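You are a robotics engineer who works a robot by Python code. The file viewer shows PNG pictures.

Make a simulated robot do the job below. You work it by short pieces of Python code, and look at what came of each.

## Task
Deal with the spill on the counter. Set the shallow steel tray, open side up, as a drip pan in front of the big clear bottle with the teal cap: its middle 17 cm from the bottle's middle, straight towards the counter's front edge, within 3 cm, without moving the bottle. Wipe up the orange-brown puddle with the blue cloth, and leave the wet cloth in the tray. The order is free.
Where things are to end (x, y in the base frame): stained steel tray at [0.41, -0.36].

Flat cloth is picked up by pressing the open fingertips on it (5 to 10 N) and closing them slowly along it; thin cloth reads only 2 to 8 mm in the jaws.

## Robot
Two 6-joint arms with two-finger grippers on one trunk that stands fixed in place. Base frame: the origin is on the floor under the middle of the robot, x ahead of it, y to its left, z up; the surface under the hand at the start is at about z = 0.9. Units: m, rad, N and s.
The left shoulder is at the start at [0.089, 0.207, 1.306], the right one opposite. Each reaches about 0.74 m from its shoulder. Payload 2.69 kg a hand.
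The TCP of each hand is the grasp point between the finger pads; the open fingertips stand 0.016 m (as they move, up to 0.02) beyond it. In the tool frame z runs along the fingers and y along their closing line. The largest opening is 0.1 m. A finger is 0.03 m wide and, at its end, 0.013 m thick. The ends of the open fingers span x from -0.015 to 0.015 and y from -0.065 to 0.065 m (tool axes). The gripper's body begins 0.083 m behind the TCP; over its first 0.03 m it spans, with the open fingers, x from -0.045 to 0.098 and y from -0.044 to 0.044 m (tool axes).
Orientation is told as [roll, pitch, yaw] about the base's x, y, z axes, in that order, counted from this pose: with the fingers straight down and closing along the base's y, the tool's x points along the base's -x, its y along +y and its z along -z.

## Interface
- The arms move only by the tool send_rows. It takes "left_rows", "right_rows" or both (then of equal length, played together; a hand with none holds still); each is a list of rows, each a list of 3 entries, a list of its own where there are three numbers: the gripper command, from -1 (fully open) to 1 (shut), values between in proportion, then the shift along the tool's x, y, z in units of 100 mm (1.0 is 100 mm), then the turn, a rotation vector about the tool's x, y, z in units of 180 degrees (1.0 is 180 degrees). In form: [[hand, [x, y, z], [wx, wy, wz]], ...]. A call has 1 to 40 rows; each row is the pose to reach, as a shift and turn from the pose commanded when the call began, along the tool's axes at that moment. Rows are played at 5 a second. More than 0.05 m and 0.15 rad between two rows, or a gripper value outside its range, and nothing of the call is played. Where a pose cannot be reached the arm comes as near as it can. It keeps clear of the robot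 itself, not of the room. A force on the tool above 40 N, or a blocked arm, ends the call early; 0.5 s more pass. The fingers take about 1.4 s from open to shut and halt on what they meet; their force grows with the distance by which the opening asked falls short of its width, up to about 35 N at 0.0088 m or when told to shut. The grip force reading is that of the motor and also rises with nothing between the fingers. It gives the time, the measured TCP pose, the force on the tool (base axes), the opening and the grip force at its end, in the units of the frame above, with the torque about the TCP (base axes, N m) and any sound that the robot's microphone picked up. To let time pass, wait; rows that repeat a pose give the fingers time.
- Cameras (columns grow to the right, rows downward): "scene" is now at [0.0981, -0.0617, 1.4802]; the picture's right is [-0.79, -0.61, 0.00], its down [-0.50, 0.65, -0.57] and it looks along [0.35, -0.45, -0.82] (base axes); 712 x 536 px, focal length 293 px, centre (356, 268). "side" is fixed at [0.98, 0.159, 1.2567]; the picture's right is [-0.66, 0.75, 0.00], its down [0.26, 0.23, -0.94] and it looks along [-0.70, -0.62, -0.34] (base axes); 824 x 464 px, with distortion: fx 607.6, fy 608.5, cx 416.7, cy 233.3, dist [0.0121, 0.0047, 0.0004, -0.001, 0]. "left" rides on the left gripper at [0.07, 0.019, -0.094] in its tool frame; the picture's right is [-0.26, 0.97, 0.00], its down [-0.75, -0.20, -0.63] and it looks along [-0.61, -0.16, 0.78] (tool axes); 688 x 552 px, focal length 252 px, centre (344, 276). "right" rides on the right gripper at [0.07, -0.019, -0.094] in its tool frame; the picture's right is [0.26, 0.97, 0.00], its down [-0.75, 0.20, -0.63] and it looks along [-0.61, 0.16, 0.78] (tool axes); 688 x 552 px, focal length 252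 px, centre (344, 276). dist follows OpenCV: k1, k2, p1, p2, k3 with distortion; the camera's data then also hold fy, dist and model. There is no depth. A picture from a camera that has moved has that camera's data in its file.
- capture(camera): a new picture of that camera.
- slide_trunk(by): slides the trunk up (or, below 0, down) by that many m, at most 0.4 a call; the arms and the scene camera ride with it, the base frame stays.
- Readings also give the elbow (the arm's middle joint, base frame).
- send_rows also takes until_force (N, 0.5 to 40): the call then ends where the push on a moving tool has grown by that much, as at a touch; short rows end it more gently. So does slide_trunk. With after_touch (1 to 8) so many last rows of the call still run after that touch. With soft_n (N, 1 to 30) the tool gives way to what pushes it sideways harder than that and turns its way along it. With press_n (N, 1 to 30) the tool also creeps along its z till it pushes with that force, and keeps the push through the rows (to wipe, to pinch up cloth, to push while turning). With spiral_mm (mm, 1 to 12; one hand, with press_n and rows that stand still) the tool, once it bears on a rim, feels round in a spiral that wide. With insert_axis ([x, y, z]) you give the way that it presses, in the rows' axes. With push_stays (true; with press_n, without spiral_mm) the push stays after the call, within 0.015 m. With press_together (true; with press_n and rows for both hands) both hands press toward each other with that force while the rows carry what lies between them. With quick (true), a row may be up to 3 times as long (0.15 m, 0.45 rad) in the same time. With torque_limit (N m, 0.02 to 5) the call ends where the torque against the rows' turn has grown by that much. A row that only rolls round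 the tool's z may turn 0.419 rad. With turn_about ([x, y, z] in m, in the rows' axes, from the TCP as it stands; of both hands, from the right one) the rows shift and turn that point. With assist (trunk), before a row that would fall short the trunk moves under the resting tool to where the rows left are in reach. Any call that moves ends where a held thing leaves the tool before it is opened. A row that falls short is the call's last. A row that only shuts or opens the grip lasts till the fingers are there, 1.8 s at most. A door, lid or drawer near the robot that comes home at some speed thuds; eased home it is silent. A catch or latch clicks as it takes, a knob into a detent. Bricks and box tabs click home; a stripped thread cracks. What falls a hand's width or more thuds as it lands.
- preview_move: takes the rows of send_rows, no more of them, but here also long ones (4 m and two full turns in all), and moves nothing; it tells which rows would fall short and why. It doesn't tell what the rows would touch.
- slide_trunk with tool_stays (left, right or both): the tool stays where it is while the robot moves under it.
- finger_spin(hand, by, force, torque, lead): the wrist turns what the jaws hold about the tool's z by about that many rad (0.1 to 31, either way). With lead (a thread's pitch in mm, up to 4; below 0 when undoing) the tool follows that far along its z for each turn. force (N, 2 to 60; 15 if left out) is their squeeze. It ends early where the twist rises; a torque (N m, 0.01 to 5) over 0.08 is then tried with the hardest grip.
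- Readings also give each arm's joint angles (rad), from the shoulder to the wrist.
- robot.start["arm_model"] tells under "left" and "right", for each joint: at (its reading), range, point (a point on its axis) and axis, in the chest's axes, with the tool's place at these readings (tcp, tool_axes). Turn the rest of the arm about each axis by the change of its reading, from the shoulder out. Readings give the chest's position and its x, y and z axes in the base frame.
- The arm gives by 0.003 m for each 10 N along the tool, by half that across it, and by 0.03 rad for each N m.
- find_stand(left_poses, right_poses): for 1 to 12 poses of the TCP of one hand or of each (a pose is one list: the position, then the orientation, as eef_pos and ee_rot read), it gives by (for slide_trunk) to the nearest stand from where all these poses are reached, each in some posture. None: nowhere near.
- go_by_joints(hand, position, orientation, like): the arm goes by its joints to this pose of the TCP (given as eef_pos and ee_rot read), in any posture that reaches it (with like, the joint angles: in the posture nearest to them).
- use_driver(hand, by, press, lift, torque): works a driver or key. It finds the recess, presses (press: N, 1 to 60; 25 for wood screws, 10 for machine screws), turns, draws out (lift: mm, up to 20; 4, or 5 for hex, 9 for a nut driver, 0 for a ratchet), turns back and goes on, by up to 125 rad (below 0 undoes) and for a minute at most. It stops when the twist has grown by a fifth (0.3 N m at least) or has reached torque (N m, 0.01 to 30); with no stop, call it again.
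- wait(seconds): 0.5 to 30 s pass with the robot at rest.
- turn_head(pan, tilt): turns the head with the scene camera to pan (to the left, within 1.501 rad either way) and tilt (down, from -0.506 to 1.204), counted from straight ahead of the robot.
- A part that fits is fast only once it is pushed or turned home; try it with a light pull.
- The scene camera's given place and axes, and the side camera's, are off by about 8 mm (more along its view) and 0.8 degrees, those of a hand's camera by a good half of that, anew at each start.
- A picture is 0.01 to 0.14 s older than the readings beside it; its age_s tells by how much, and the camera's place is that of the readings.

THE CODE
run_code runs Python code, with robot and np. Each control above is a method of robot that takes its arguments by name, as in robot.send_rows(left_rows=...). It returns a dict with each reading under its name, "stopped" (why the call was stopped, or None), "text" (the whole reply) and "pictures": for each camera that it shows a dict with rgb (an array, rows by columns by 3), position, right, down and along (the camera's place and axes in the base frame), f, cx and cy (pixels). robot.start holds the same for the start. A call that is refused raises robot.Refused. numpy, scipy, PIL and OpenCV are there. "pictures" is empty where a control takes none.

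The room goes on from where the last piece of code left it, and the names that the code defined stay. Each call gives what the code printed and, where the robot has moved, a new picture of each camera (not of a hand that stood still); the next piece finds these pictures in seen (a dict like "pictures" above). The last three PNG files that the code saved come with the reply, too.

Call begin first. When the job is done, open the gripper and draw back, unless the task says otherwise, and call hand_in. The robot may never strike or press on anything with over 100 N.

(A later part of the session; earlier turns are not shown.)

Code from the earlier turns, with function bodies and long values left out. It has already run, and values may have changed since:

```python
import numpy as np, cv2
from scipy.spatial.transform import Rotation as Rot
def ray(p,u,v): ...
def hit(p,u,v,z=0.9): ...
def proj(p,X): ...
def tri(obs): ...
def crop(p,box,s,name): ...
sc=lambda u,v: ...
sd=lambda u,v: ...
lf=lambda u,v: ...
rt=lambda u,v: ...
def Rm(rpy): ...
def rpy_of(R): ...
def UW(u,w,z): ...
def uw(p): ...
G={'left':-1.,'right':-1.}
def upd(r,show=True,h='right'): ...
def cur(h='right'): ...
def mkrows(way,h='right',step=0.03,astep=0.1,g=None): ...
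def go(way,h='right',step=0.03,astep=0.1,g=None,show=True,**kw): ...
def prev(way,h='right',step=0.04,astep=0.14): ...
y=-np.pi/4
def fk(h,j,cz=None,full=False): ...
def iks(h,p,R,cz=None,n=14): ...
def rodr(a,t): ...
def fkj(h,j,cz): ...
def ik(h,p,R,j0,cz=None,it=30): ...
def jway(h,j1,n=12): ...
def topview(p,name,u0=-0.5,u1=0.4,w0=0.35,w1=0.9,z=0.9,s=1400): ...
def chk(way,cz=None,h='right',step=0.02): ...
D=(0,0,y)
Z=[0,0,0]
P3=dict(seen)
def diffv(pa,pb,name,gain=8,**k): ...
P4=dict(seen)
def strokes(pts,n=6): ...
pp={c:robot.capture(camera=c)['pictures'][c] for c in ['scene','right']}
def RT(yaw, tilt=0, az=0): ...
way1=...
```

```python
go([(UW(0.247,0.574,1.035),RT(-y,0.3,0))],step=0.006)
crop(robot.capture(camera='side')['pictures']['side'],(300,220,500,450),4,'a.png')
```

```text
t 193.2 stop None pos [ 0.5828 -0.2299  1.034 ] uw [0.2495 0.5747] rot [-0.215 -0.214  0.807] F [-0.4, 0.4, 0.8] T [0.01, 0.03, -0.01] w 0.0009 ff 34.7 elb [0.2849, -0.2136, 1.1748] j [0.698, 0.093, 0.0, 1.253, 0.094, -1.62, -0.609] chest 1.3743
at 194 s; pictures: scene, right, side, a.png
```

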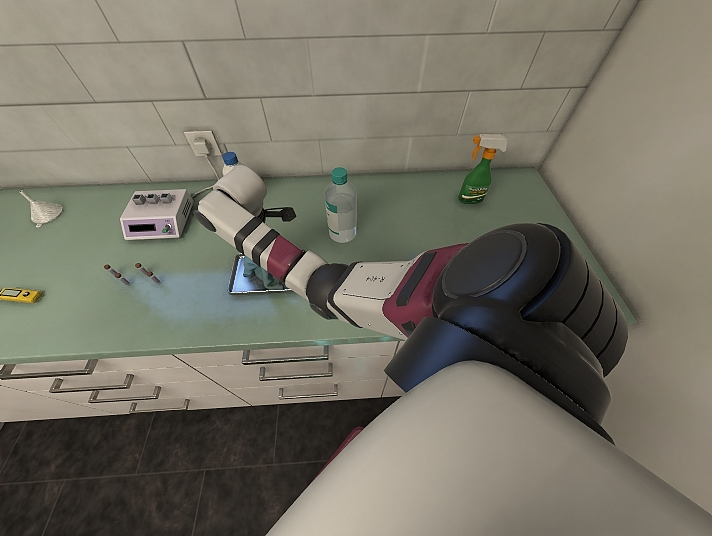

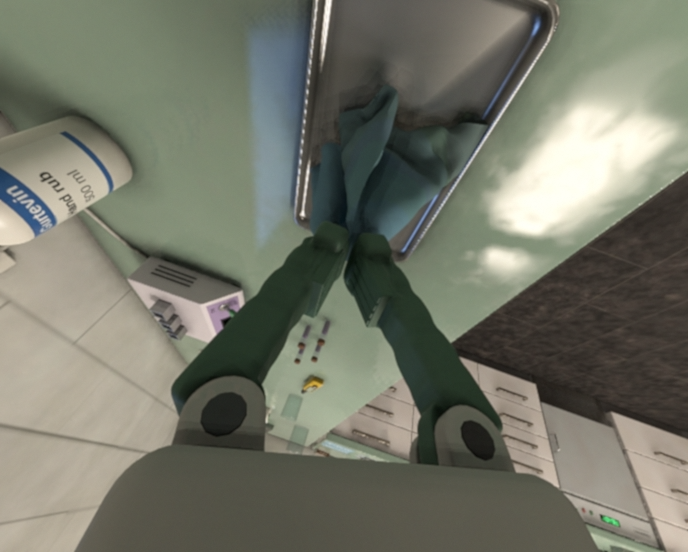

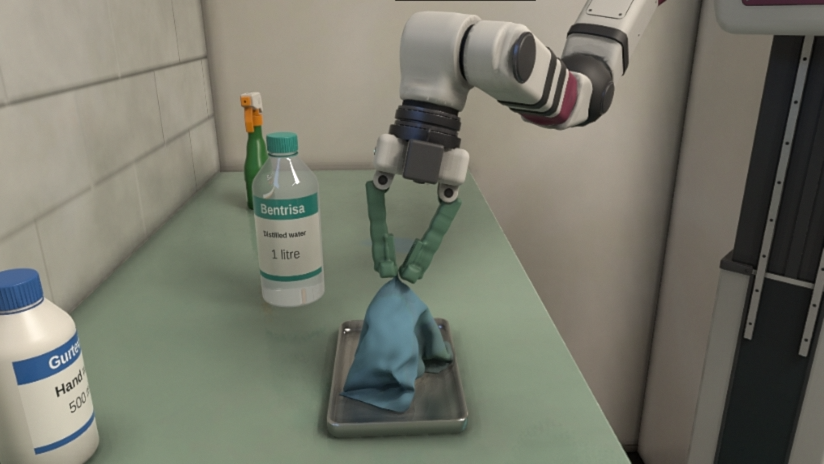

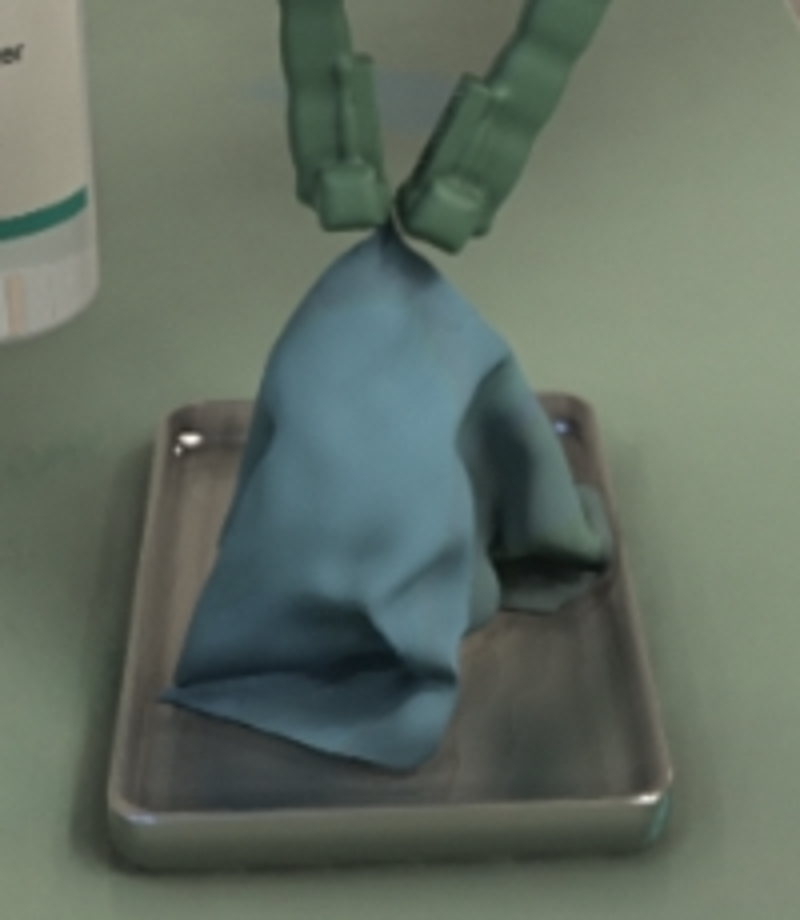

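```python
go([(UW(0.236,0.58,0.995),RT(-y,0.3,0)),(UW(0.228,0.58,0.96),RT(-y,0.25,0))],step=0.006)
crop(robot.capture(camera='side')['pictures']['side'],(300,220,500,450),4,'a.png')
```

```text
t 200.3 stop None pos [ 0.5702 -0.248   0.9599] uw [0.2278 0.5786] rot [-0.181 -0.176  0.808] F [0.4, -0.3, 0.4] T [-0.02, 0.01, -0.03] w 0.0009 ff 34.6 elb [0.2749, -0.2204, 1.1646] j [0.665, 0.106, 0.0, 1.014, 0.115, -1.401, -0.658] chest 1.3743
at 201 s; pictures: scene, right, side, a.png
```

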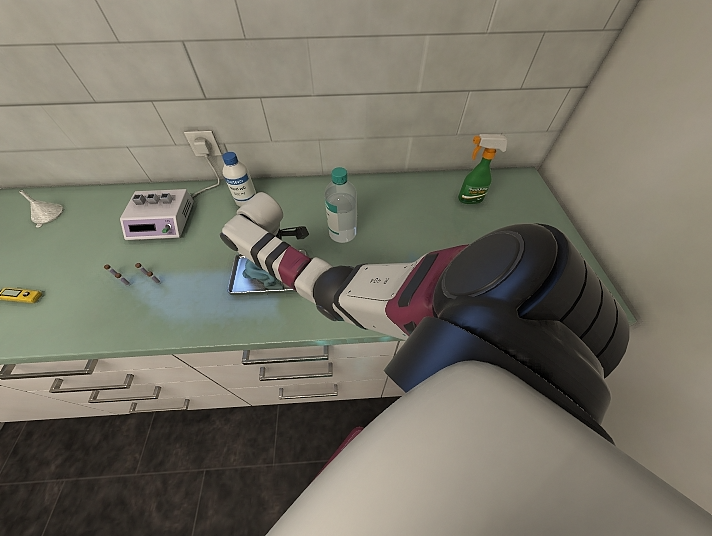

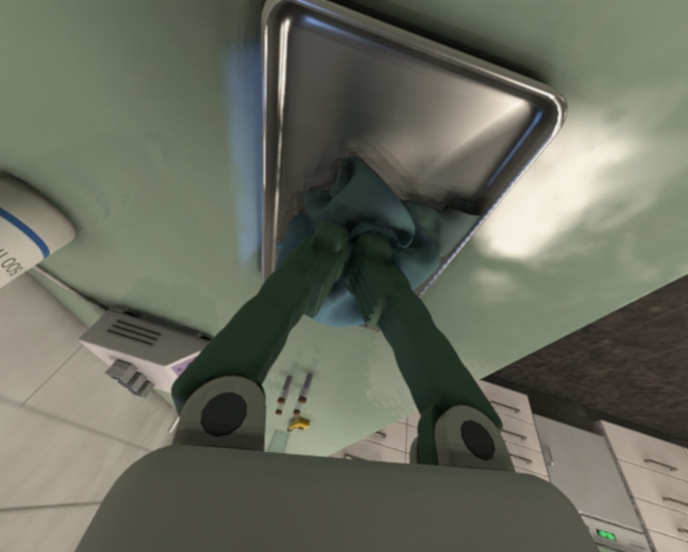

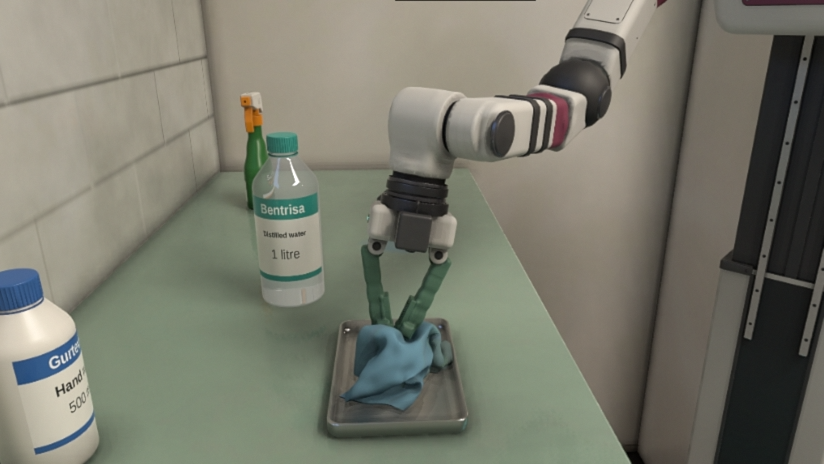

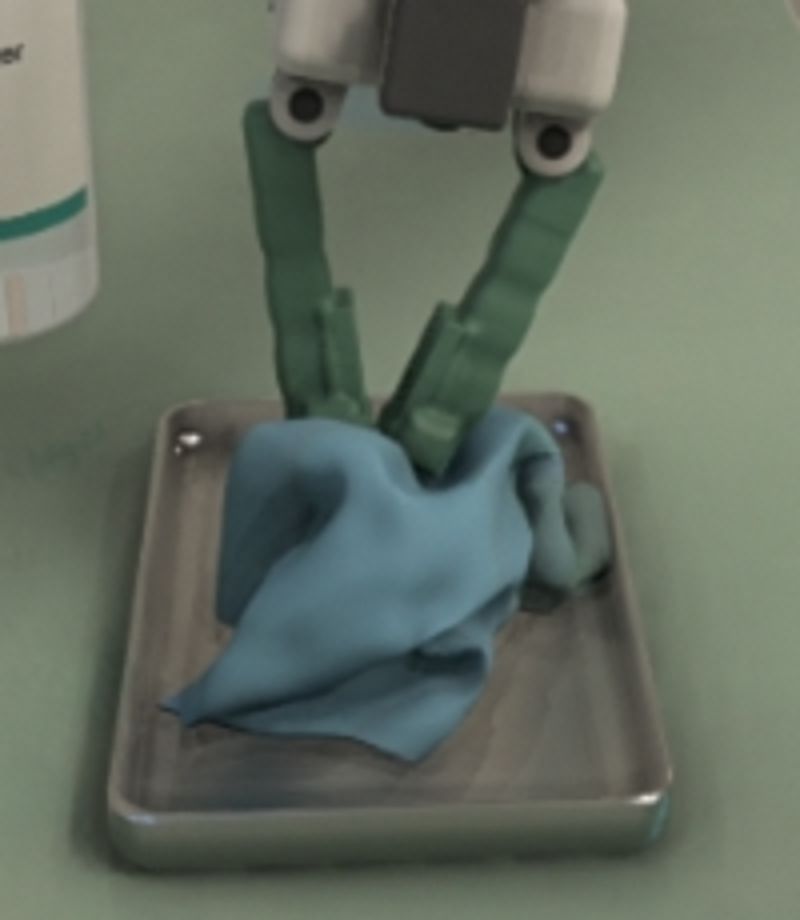

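```python
go([(UW(0.222,0.58,0.942),RT(-y,0.25,0))],step=0.005,until_force=4)
r=upd(robot.send_rows(right_rows=[[0.4,Z,Z]]*3));G['right']=0.4
go([(UW(0.215,0.575,1.0),RT(-y,0.25,0)),(UW(0.21,0.56,1.04),RT(-y,0.25,0))],step=0.008)
crop(robot.capture(camera='side')['pictures']['side'],(300,220,500,450),4,'a.png')
```

```text
t 205.9 stop None pos [ 0.5679 -0.2534  0.944 ] uw [0.2224 0.5807] rot [-0.178 -0.176  0.799] F [0.0, 0.5, 0.9] T [0.04, 0.0, 0.0] w 0.0009 ff 35.4 elb [0.2766, -0.2216, 1.1654] j [0.654, 0.112, 0.0, 0.956, 0.117, -1.335, -0.66] chest 1.3743
t 207.4 stop None pos [ 0.5681 -0.2534  0.9437] uw [0.2225 0.5809] rot [-0.178 -0.176  0.799] F [0.6, 0.1, 0.1] T [-0.01, 0.03, 0.01] w 0.0298 ff 0.1 elb [0.2765, -0.221, 1.1646] j [0.656, 0.112, 0.0, 0.953, 0.117, -1.333, -0.66] chest 1.3743
t 210.6 stop None pos [ 0.544  -0.2478  1.0399] uw [0.2094 0.5599] rot [-0.18  -0.176  0.799] F [1.0, 0.1, -0.5] T [0.0, -0.01, -0.01] w 0.0298 ff 0.1 elb [0.2634, -0.2267, 1.1557] j [0.6, 0.119, 0.0, 1.461, 0.12, -1.785, -0.62] chest 1.3743
at 211 s; pictures: scene, right, side, a.png
```

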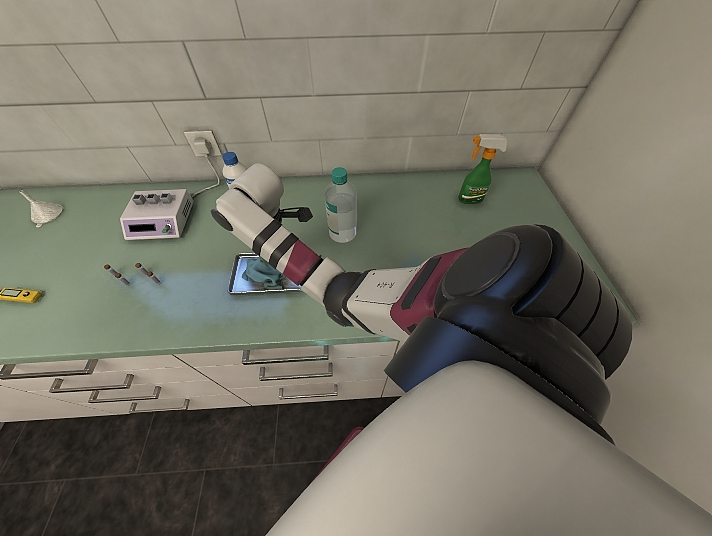

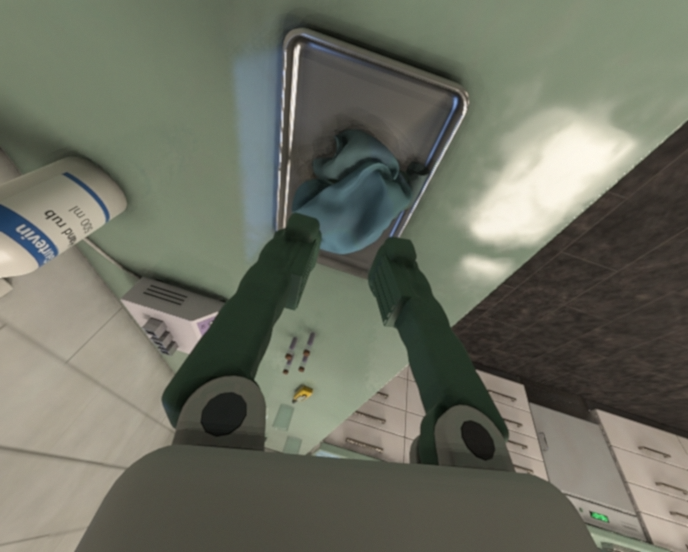

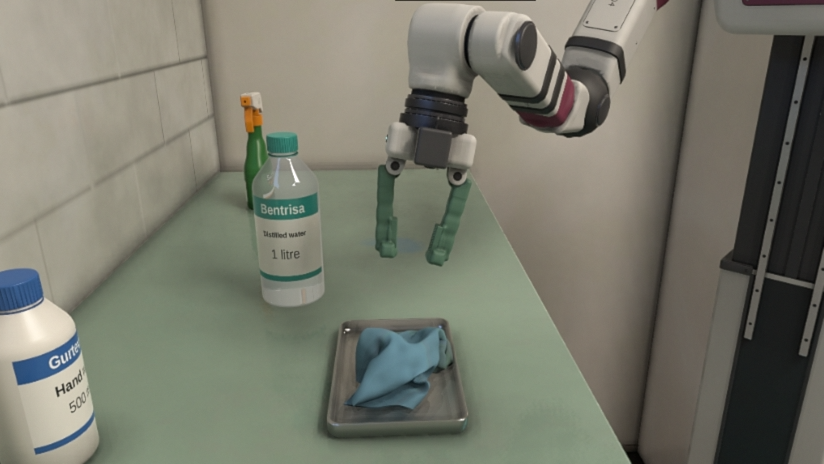

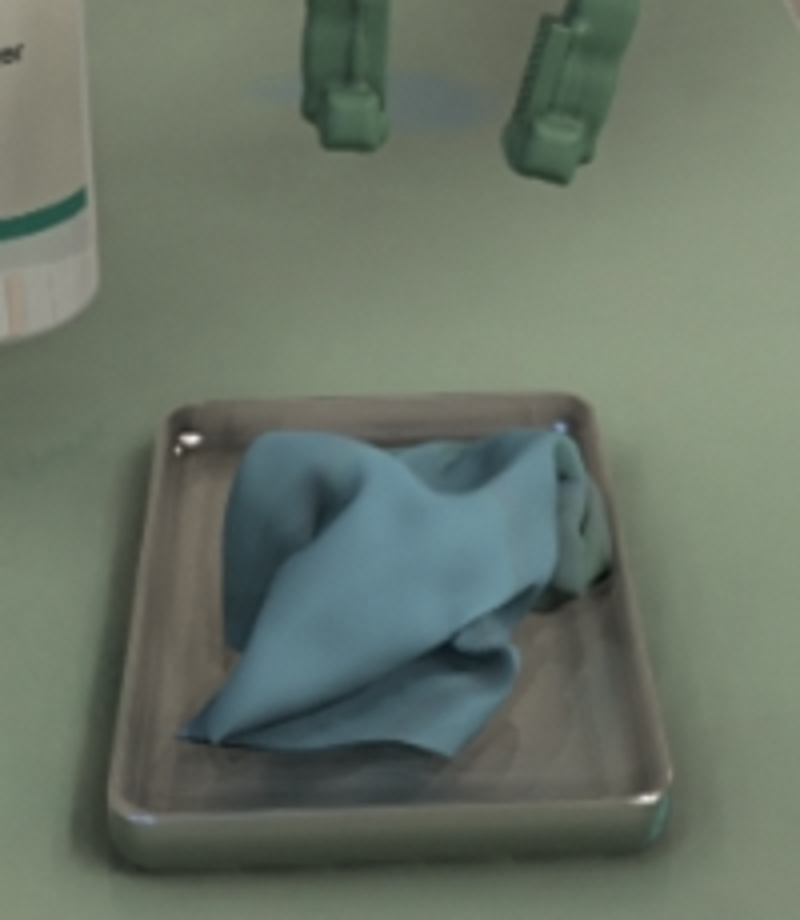

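```python
P5=dict(seen)
topview(P5['right'],'a.png',u0=0.0,u1=0.4,w0=0.45,w1=0.72,z=0.917,s=2800)
way=[(UW(0.17,0.56,1.02),RT(0,0.2,0)),(UW(0.15,0.575,0.985),RT(y,0.0,0))]
chk(way+[(UW(0.15,0.579,0.92),D),(UW(0.05,0.55,0.92),D),(UW(-0.06,0.545,0.92),D),(UW(-0.06,0.545,1.0),D)])
prev(way,step=0.02)
```

```text
[0.17 0.56 1.02] [ 0.52  0.18  0.    1.52  0.19 -1.81  0.14] err 0.0001 elb [-0.    0.35  1.14]
[0.15  0.575 0.985] [ 0.63  0.24  0.    1.17  0.26 -1.78  0.88] err 0.0000 elb [0.01 0.38 1.17]
[0.15  0.579 0.92 ] [ 0.67  0.21  0.    0.82  0.23 -1.48  0.82] err 0.0000 elb [0.02 0.37 1.17]
[0.05 0.55 0.92] [ 0.29  0.32  0.    1.41  0.32 -1.7   0.82] err 0.0000 elb [-0.08  0.34  1.12]
[-0.06   0.545  0.92 ] [ 0.02  0.56  0.    1.63  0.56 -1.64  0.82] err 0.0000 elb [-0.18  0.33  1.13]
[-0.06   0.545  1.   ] [ 0.    0.76  0.    1.91  0.79 -1.82  1.03] err 0.0000 elb [-0.22  0.36  1.17]
every row is in reach
at 211 s; pictures: scene, side, a.png
```

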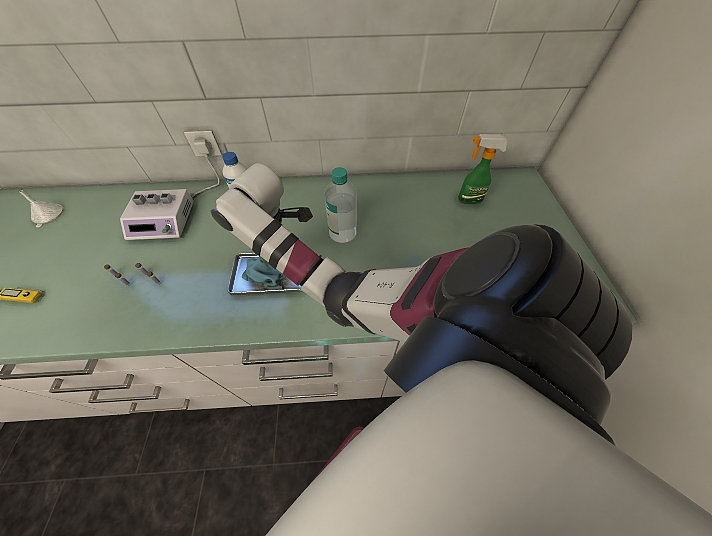

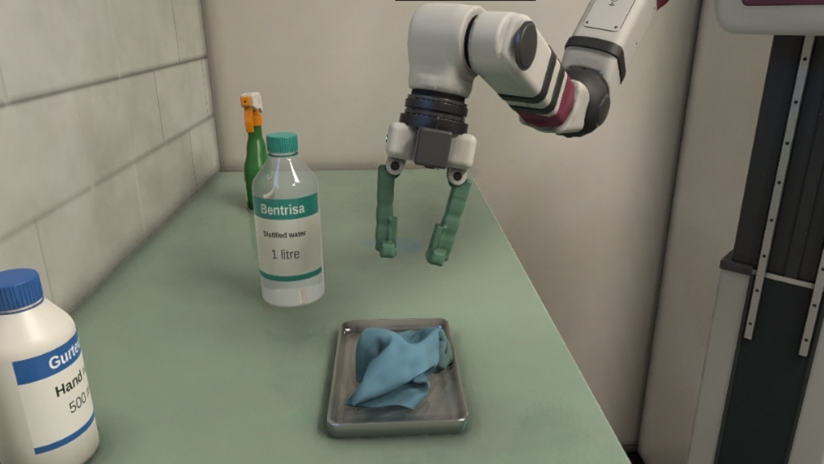

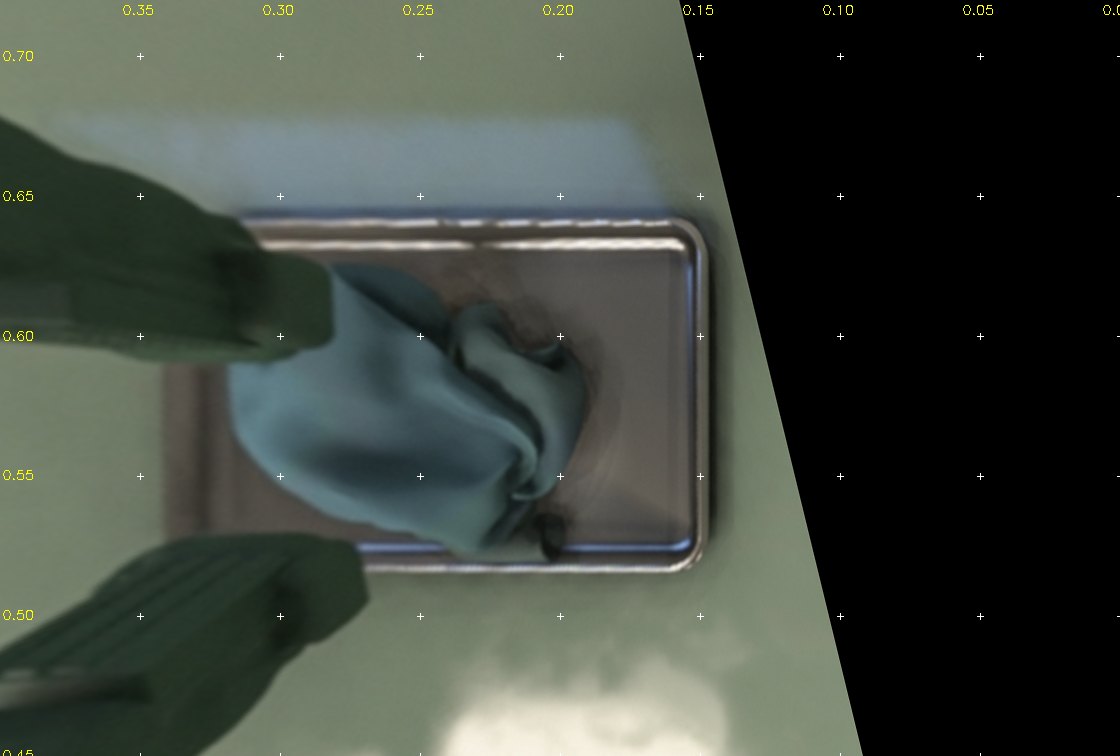

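```python
go(way,step=0.015,astep=0.08,g=0.6)
go([(UW(0.149,0.579,0.955),D)],step=0.008)
pp={c:robot.capture(camera=c)['pictures'][c] for c in ['side','right']}
topview(pp['right'],'a.png',u0=0.0,u1=0.4,w0=0.45,w1=0.72,z=0.917,s=2800)
crop(pp['side'],(300,220,500,450),4,'b.png')
```

```text
t 215.1 stop None pos [ 0.5135 -0.2996  0.9835] uw [0.1513 0.5749] rot [-0.003  0.001 -0.787] F [-0.5, -0.8, 0.4] T [-0.01, 0.02, 0.0] w 0.0196 ff 0.1 elb [0.2712, -0.2575, 1.1648] j [0.63, 0.237, 0.0, 1.161, 0.253, -1.777, 0.878] chest 1.3743
t 216.4 stop None pos [ 0.5136 -0.3055  0.9566] uw [0.1471 0.5792] rot [-0.004  0.001 -0.785] F [0.6, -0.9, -0.8] T [-0.01, -0.02, -0.01] w 0.0196 ff 0.0 elb [0.2738, -0.2564, 1.1661] j [0.632, 0.232, 0.0, 1.04, 0.246, -1.662, 0.85] chest 1.3743
at 216 s; pictures: scene, right, side, a.png, b.png
```

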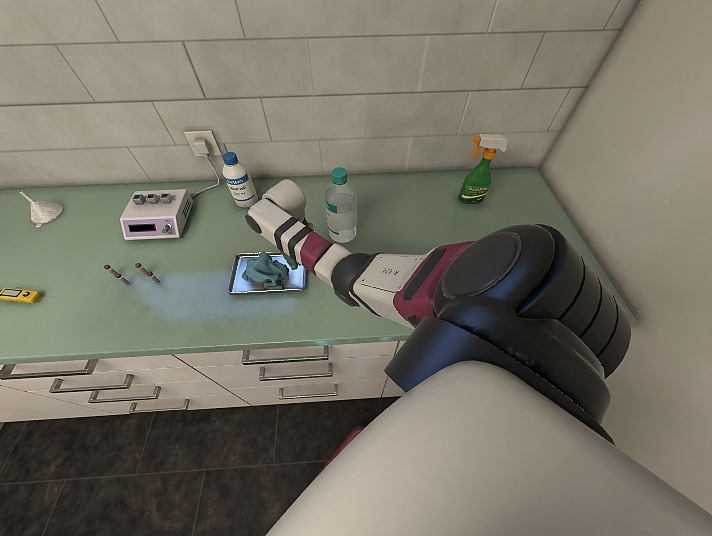

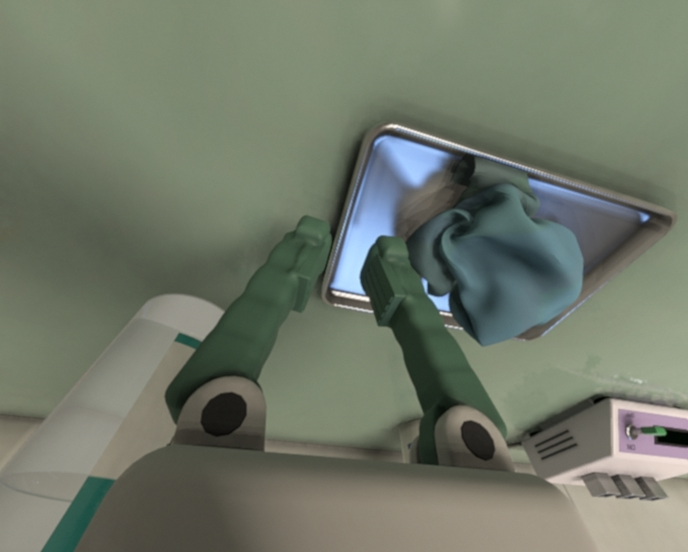

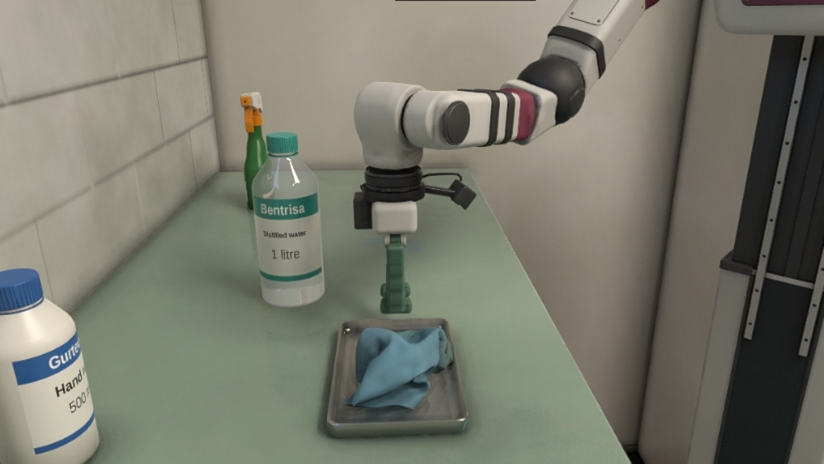

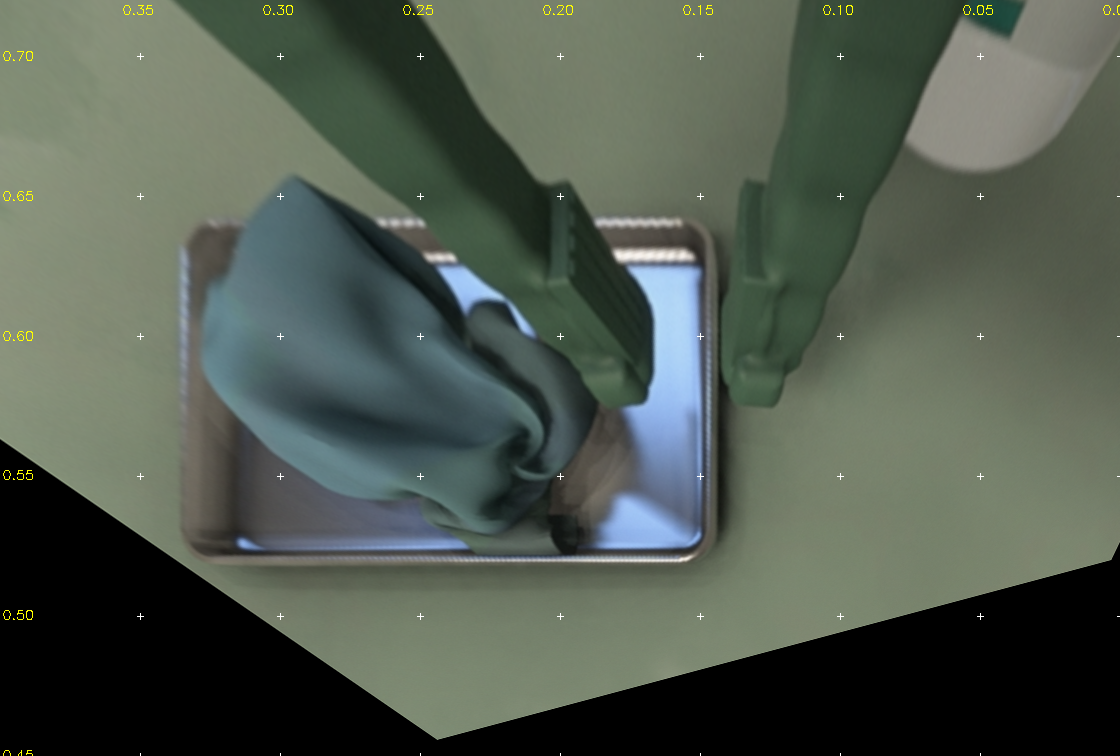

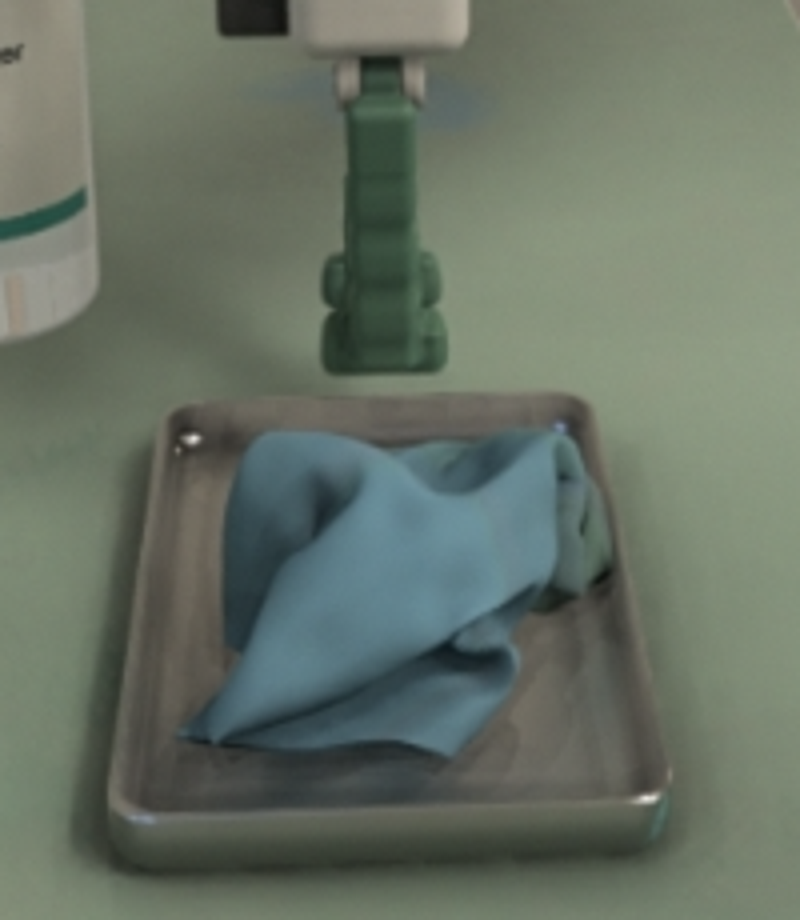

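```python
r=go([(UW(0.1465,0.579,0.915),D)],step=0.0025,until_force=3)
zt=cur()[0][2]
if zt<0.927:
    go([(UW(0.1465,0.579,zt+0.0025),D)],step=0.003)
    r=upd(robot.send_rows(right_rows=[[g,Z,Z] for g in [0.7,0.8,0.9,1.0,1.0]]));G['right']=1.
pp={c:robot.capture(camera=c)['pictures'][c] for c in ['side','right']}
crop(pp['side'],(300,220,500,450),4,'b.png')
```

```text
t 219.9 stop stopped in row 15 (right hand): the force on the tool changed by as much as was asked; the commanded pose now lies on the row's line, as far along as the tool got pos [ 0.5138 -0.3057  0.9218] uw [0.1471 0.5795] rot [ 0.006  0.002 -0.786] F [1.0, 0.2, 0.9] T [-0.01, 0.0, -0.02] w 0.0196 ff 0.0 elb [0.2775, -0.2493, 1.1691] j [0.653, 0.218, 0.0, 0.862, 0.241, -1.501, 0.82] chest 1.3743
t 220.6 stop None pos [ 0.5114 -0.3057  0.9269] uw [0.1455 0.5778] rot [-0.004  0.002 -0.786] F [0.5, 0.2, 0.0] T [-0.01, 0.02, 0.02] w 0.0196 ff 0.0 elb [0.2773, -0.2472, 1.1726] j [0.651, 0.216, 0.0, 0.878, 0.234, -1.52, 0.824] chest 1.3743
t 223.6 stop None pos [ 0.5118 -0.3045  0.9259] uw [0.1466 0.5772] rot [-0.004  0.    -0.786] F [-1.1, -0.9, 5.4] T [-0.01, 0.01, -0.03] w 0.0001 ff 29.7 elb [0.2773, -0.2472, 1.1726] j [0.651, 0.218, 0.0, 0.883, 0.234, -1.527, 0.826] chest 1.3754
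at 224 s; pictures: scene, right, side, b.png
```

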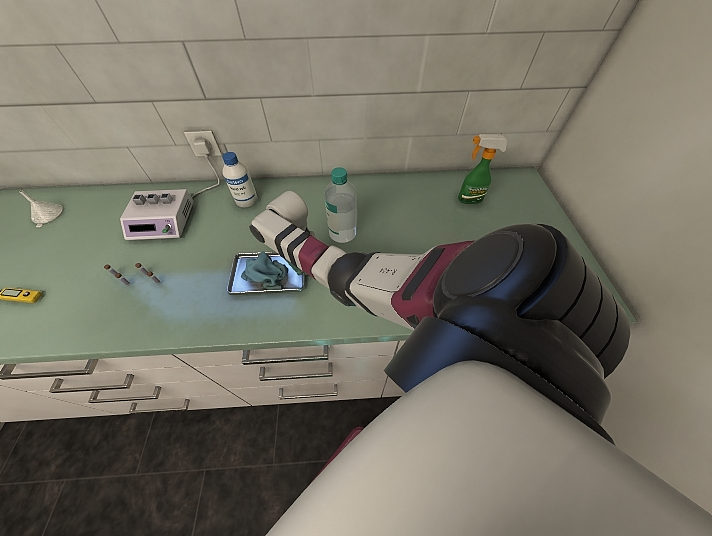

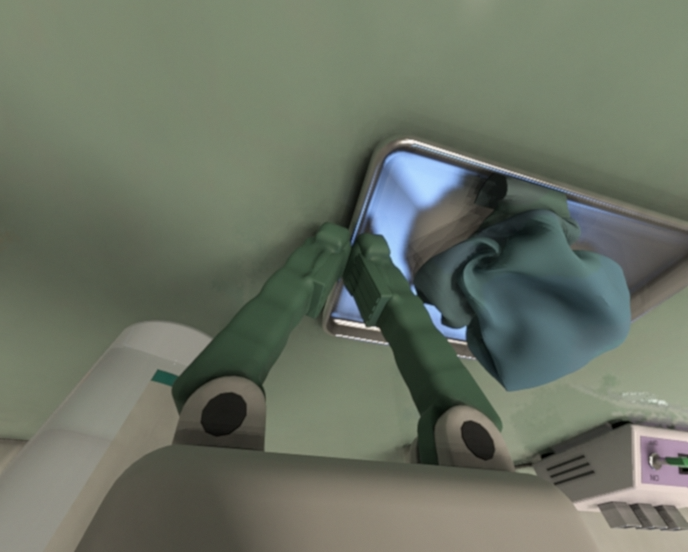

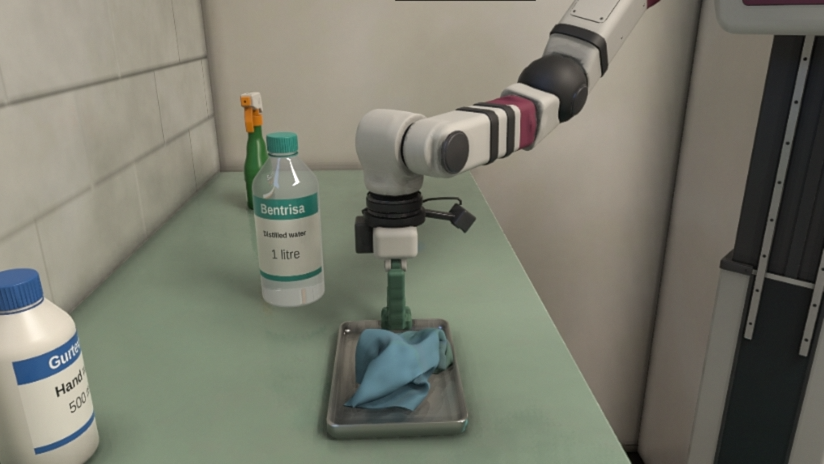

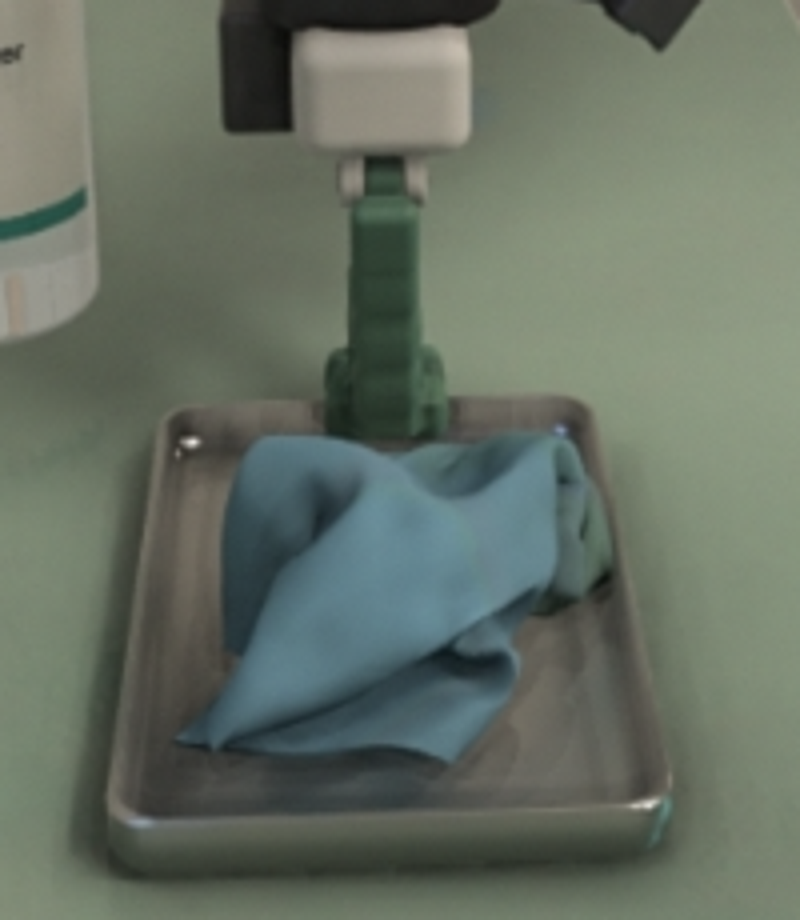

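```python
go([(UW(0.1466,0.5772,0.931),D)],step=0.002)
go([(UW(0.05,0.548,0.931),D)],step=0.005)
pp={c:robot.capture(camera=c)['pictures'][c] for c in ['side','right']}
crop(pp['side'],(280,200,520,430),4,'b.png')
```

```text
t 224.9 stop stopped in row 3 (right hand): the held thing left the tool; the commanded pose is now the measured one pos [ 0.513  -0.3052  0.9301] uw [0.1469 0.5786] rot [ 0.005  0.002 -0.784] F [-0.1, -0.5, 0.3] T [-0.01, 0.03, -0.02] w 0.0001 ff 32.8 elb [0.2761, -0.2534, 1.1696] j [0.642, 0.223, 0.0, 0.913, 0.243, -1.541, 0.827] chest 1.375
t 229.5 stop None pos [ 0.4232 -0.3524  0.93  ] uw [0.0501 0.5484] rot [ 0.005  0.002 -0.784] F [0.4, -0.1, -0.6] T [-0.02, 0.03, 0.0] w 0.0001 ff 32.9 elb [0.182, -0.2979, 1.1251] j [0.29, 0.328, 0.0, 1.452, 0.337, -1.733, 0.834] chest 1.375
at 230 s; pictures: scene, right, side, b.png
```

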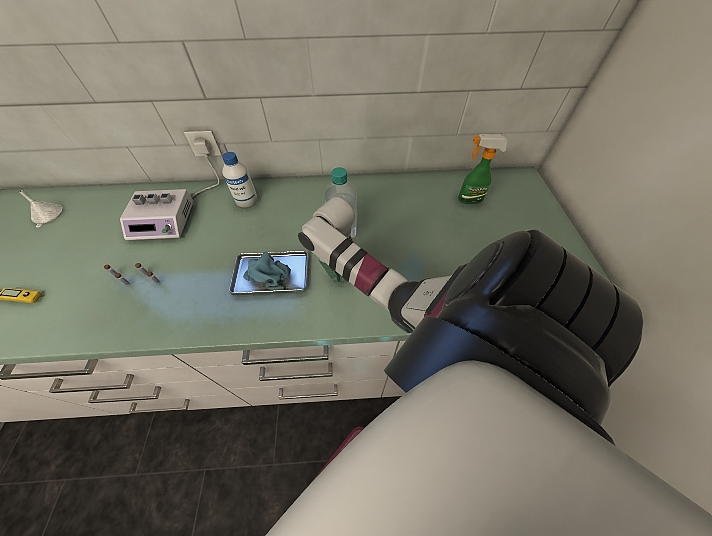

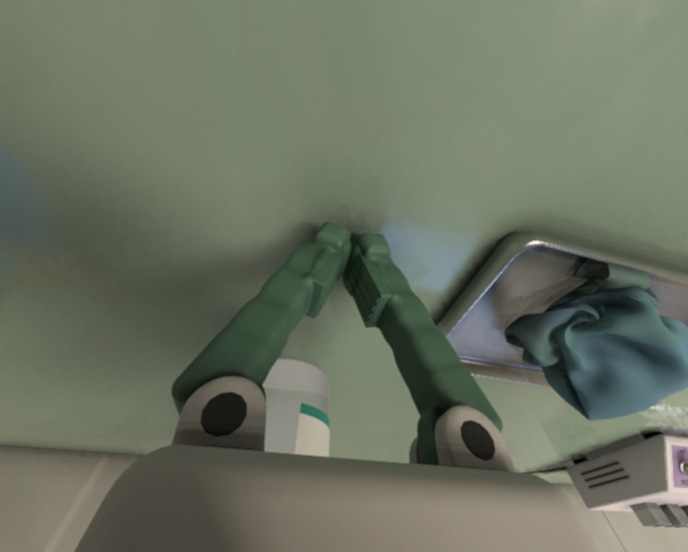

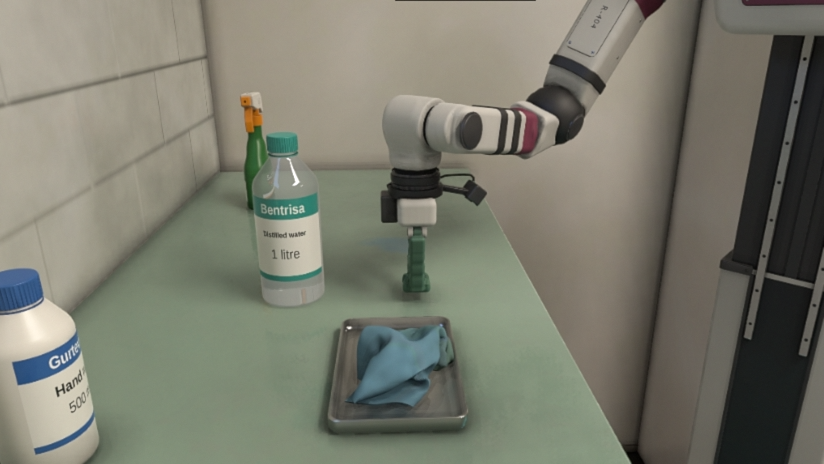

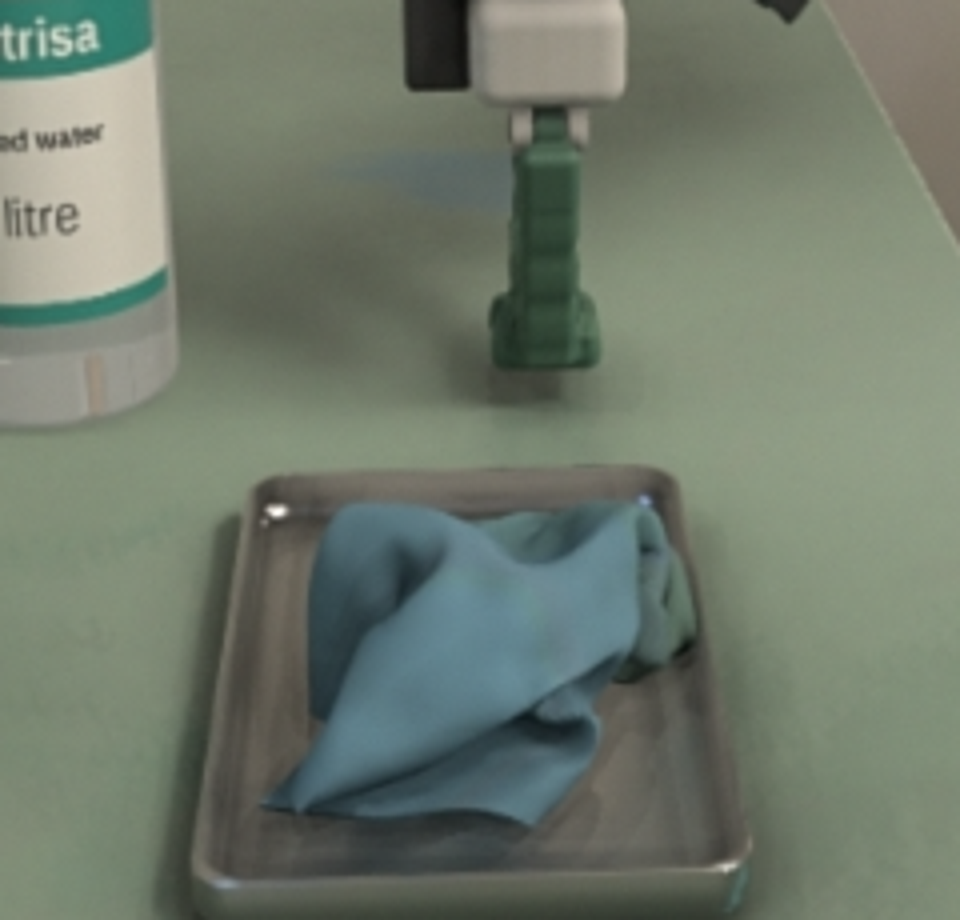

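```python
go([(UW(0.05,0.548,0.96),D)],step=0.01)
go([(UW(0.143,0.578,0.955),D)],step=0.012,g=0.6)
pp={c:robot.capture(camera=c)['pictures'][c] for c in ['side','right']}
topview(pp['right'],'a.png',u0=0.0,u1=0.4,w0=0.45,w1=0.72,z=0.917,s=2800);
```

```text
t 230.6 stop None pos [ 0.4207 -0.3528  0.9607] uw [0.048  0.5469] rot [-0.005  0.001 -0.785] F [-0.4, -0.2, 0.8] T [0.01, 0.0, -0.03] w 0.0001 ff 33.3 elb [0.1836, -0.3047, 1.1245] j [0.288, 0.356, 0.0, 1.578, 0.367, -1.855, 0.874] chest 1.375
t 233.0 stop None pos [ 0.5105 -0.306   0.9551] uw [0.1446 0.5774] rot [-0.006 -0.004 -0.786] F [0.3, -0.7, 0.3] T [0.02, -0.01, 0.0] w 0.02 ff 0.1 elb [0.2686, -0.2571, 1.164] j [0.62, 0.232, 0.0, 1.058, 0.239, -1.665, 0.848] chest 1.375
at 233 s; pictures: scene, right, side, a.png
```

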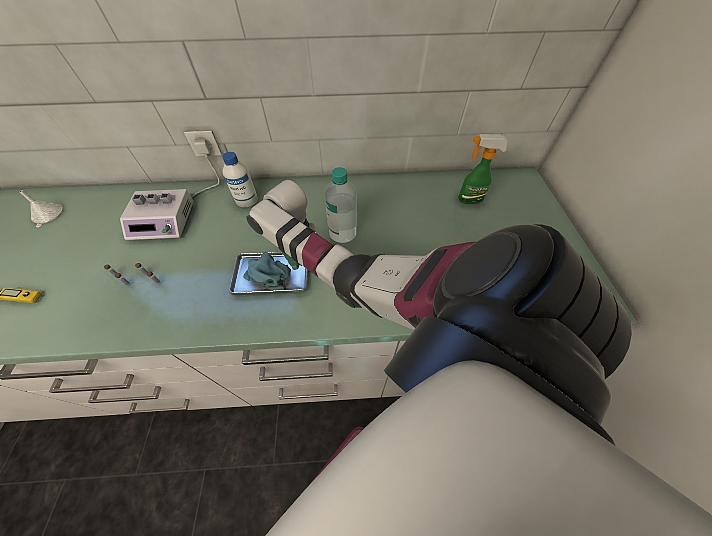

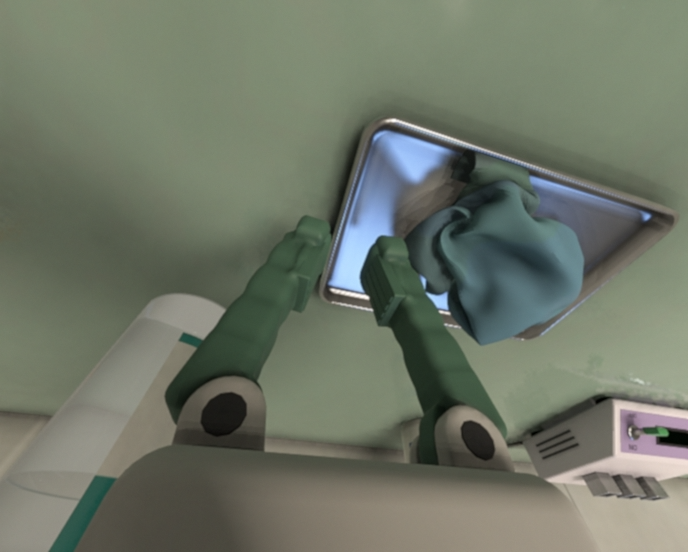

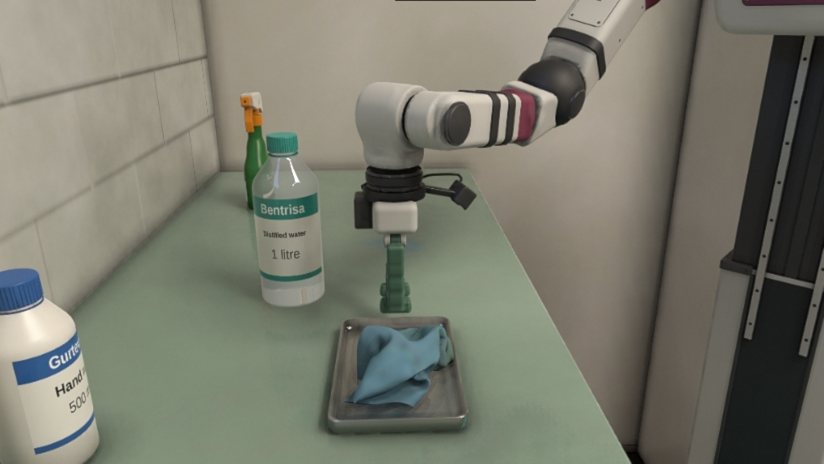

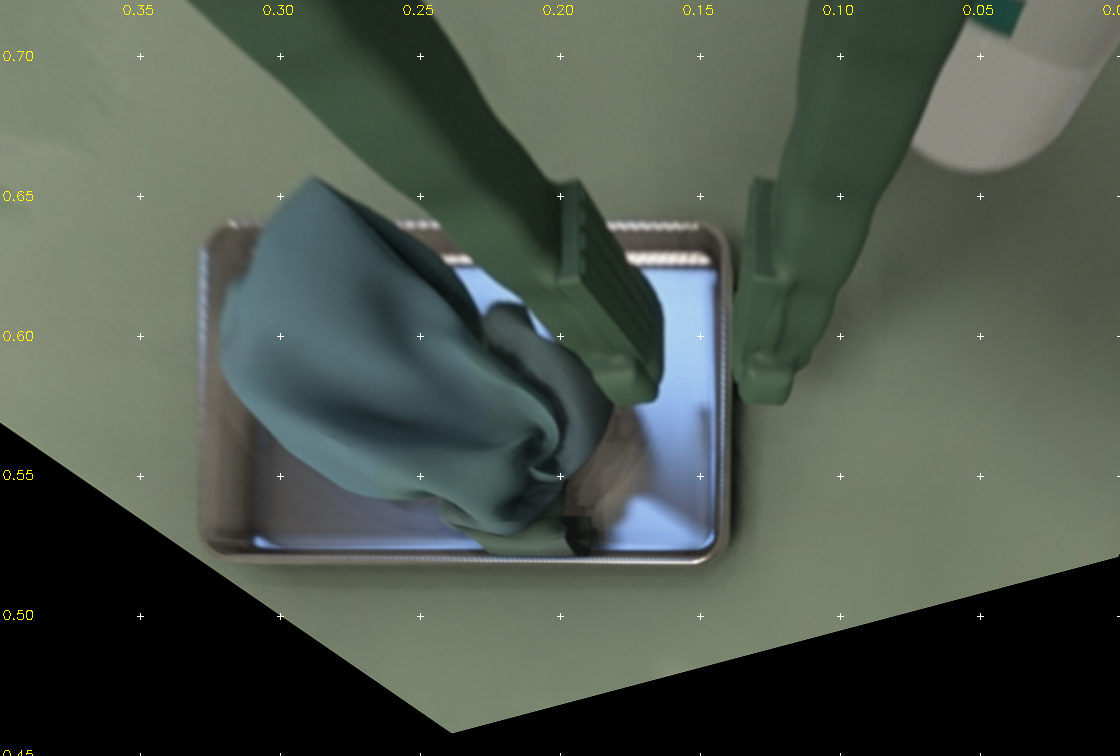

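```python
r=go([(UW(0.1415,0.579,0.932),D)],step=0.006)
r=go([(UW(0.1415,0.579,0.915),D)],step=0.0015,until_force=3)
r=upd(robot.send_rows(right_rows=[[g,Z,Z] for g in [0.75,0.9,1.0,1.0]]));G['right']=1.
```

```text
t 234.3 stop None pos [ 0.5112 -0.3103  0.9315] uw [0.1421 0.5809] rot [ 0.005  0.001 -0.785] F [-0.5, 0.6, 0.4] T [0.0, -0.03, 0.01] w 0.02 ff 0.1 elb [0.2757, -0.2551, 1.1652] j [0.63, 0.234, 0.0, 0.937, 0.251, -1.555, 0.822] chest 1.375
t 236.8 stop stopped in row 10 (right hand): the force on the tool changed by as much as was asked; the commanded pose now lies on the row's line, as far along as the tool got pos [ 0.5095 -0.3082  0.9217] uw [0.1423 0.5782] rot [ 0.005  0.001 -0.785] F [-0.1, 0.5, -0.4] T [0.02, -0.01, 0.01] w 0.02 ff 0.0 elb [0.2723, -0.2523, 1.1673] j [0.635, 0.225, 0.0, 0.892, 0.244, -1.515, 0.819] chest 1.3749
t 238.2 stop None pos [ 0.5096 -0.3102  0.9215] uw [0.141  0.5797] rot [ 0.004  0.002 -0.787] F [-0.7, -0.2, 0.4] T [-0.01, -0.03, -0.03] w 0.0028 ff 27.4 elb [0.2743, -0.2536, 1.1653] j [0.634, 0.227, 0.0, 0.892, 0.246, -1.513, 0.817] chest 1.375
at 238 s; pictures: scene, right, side
```

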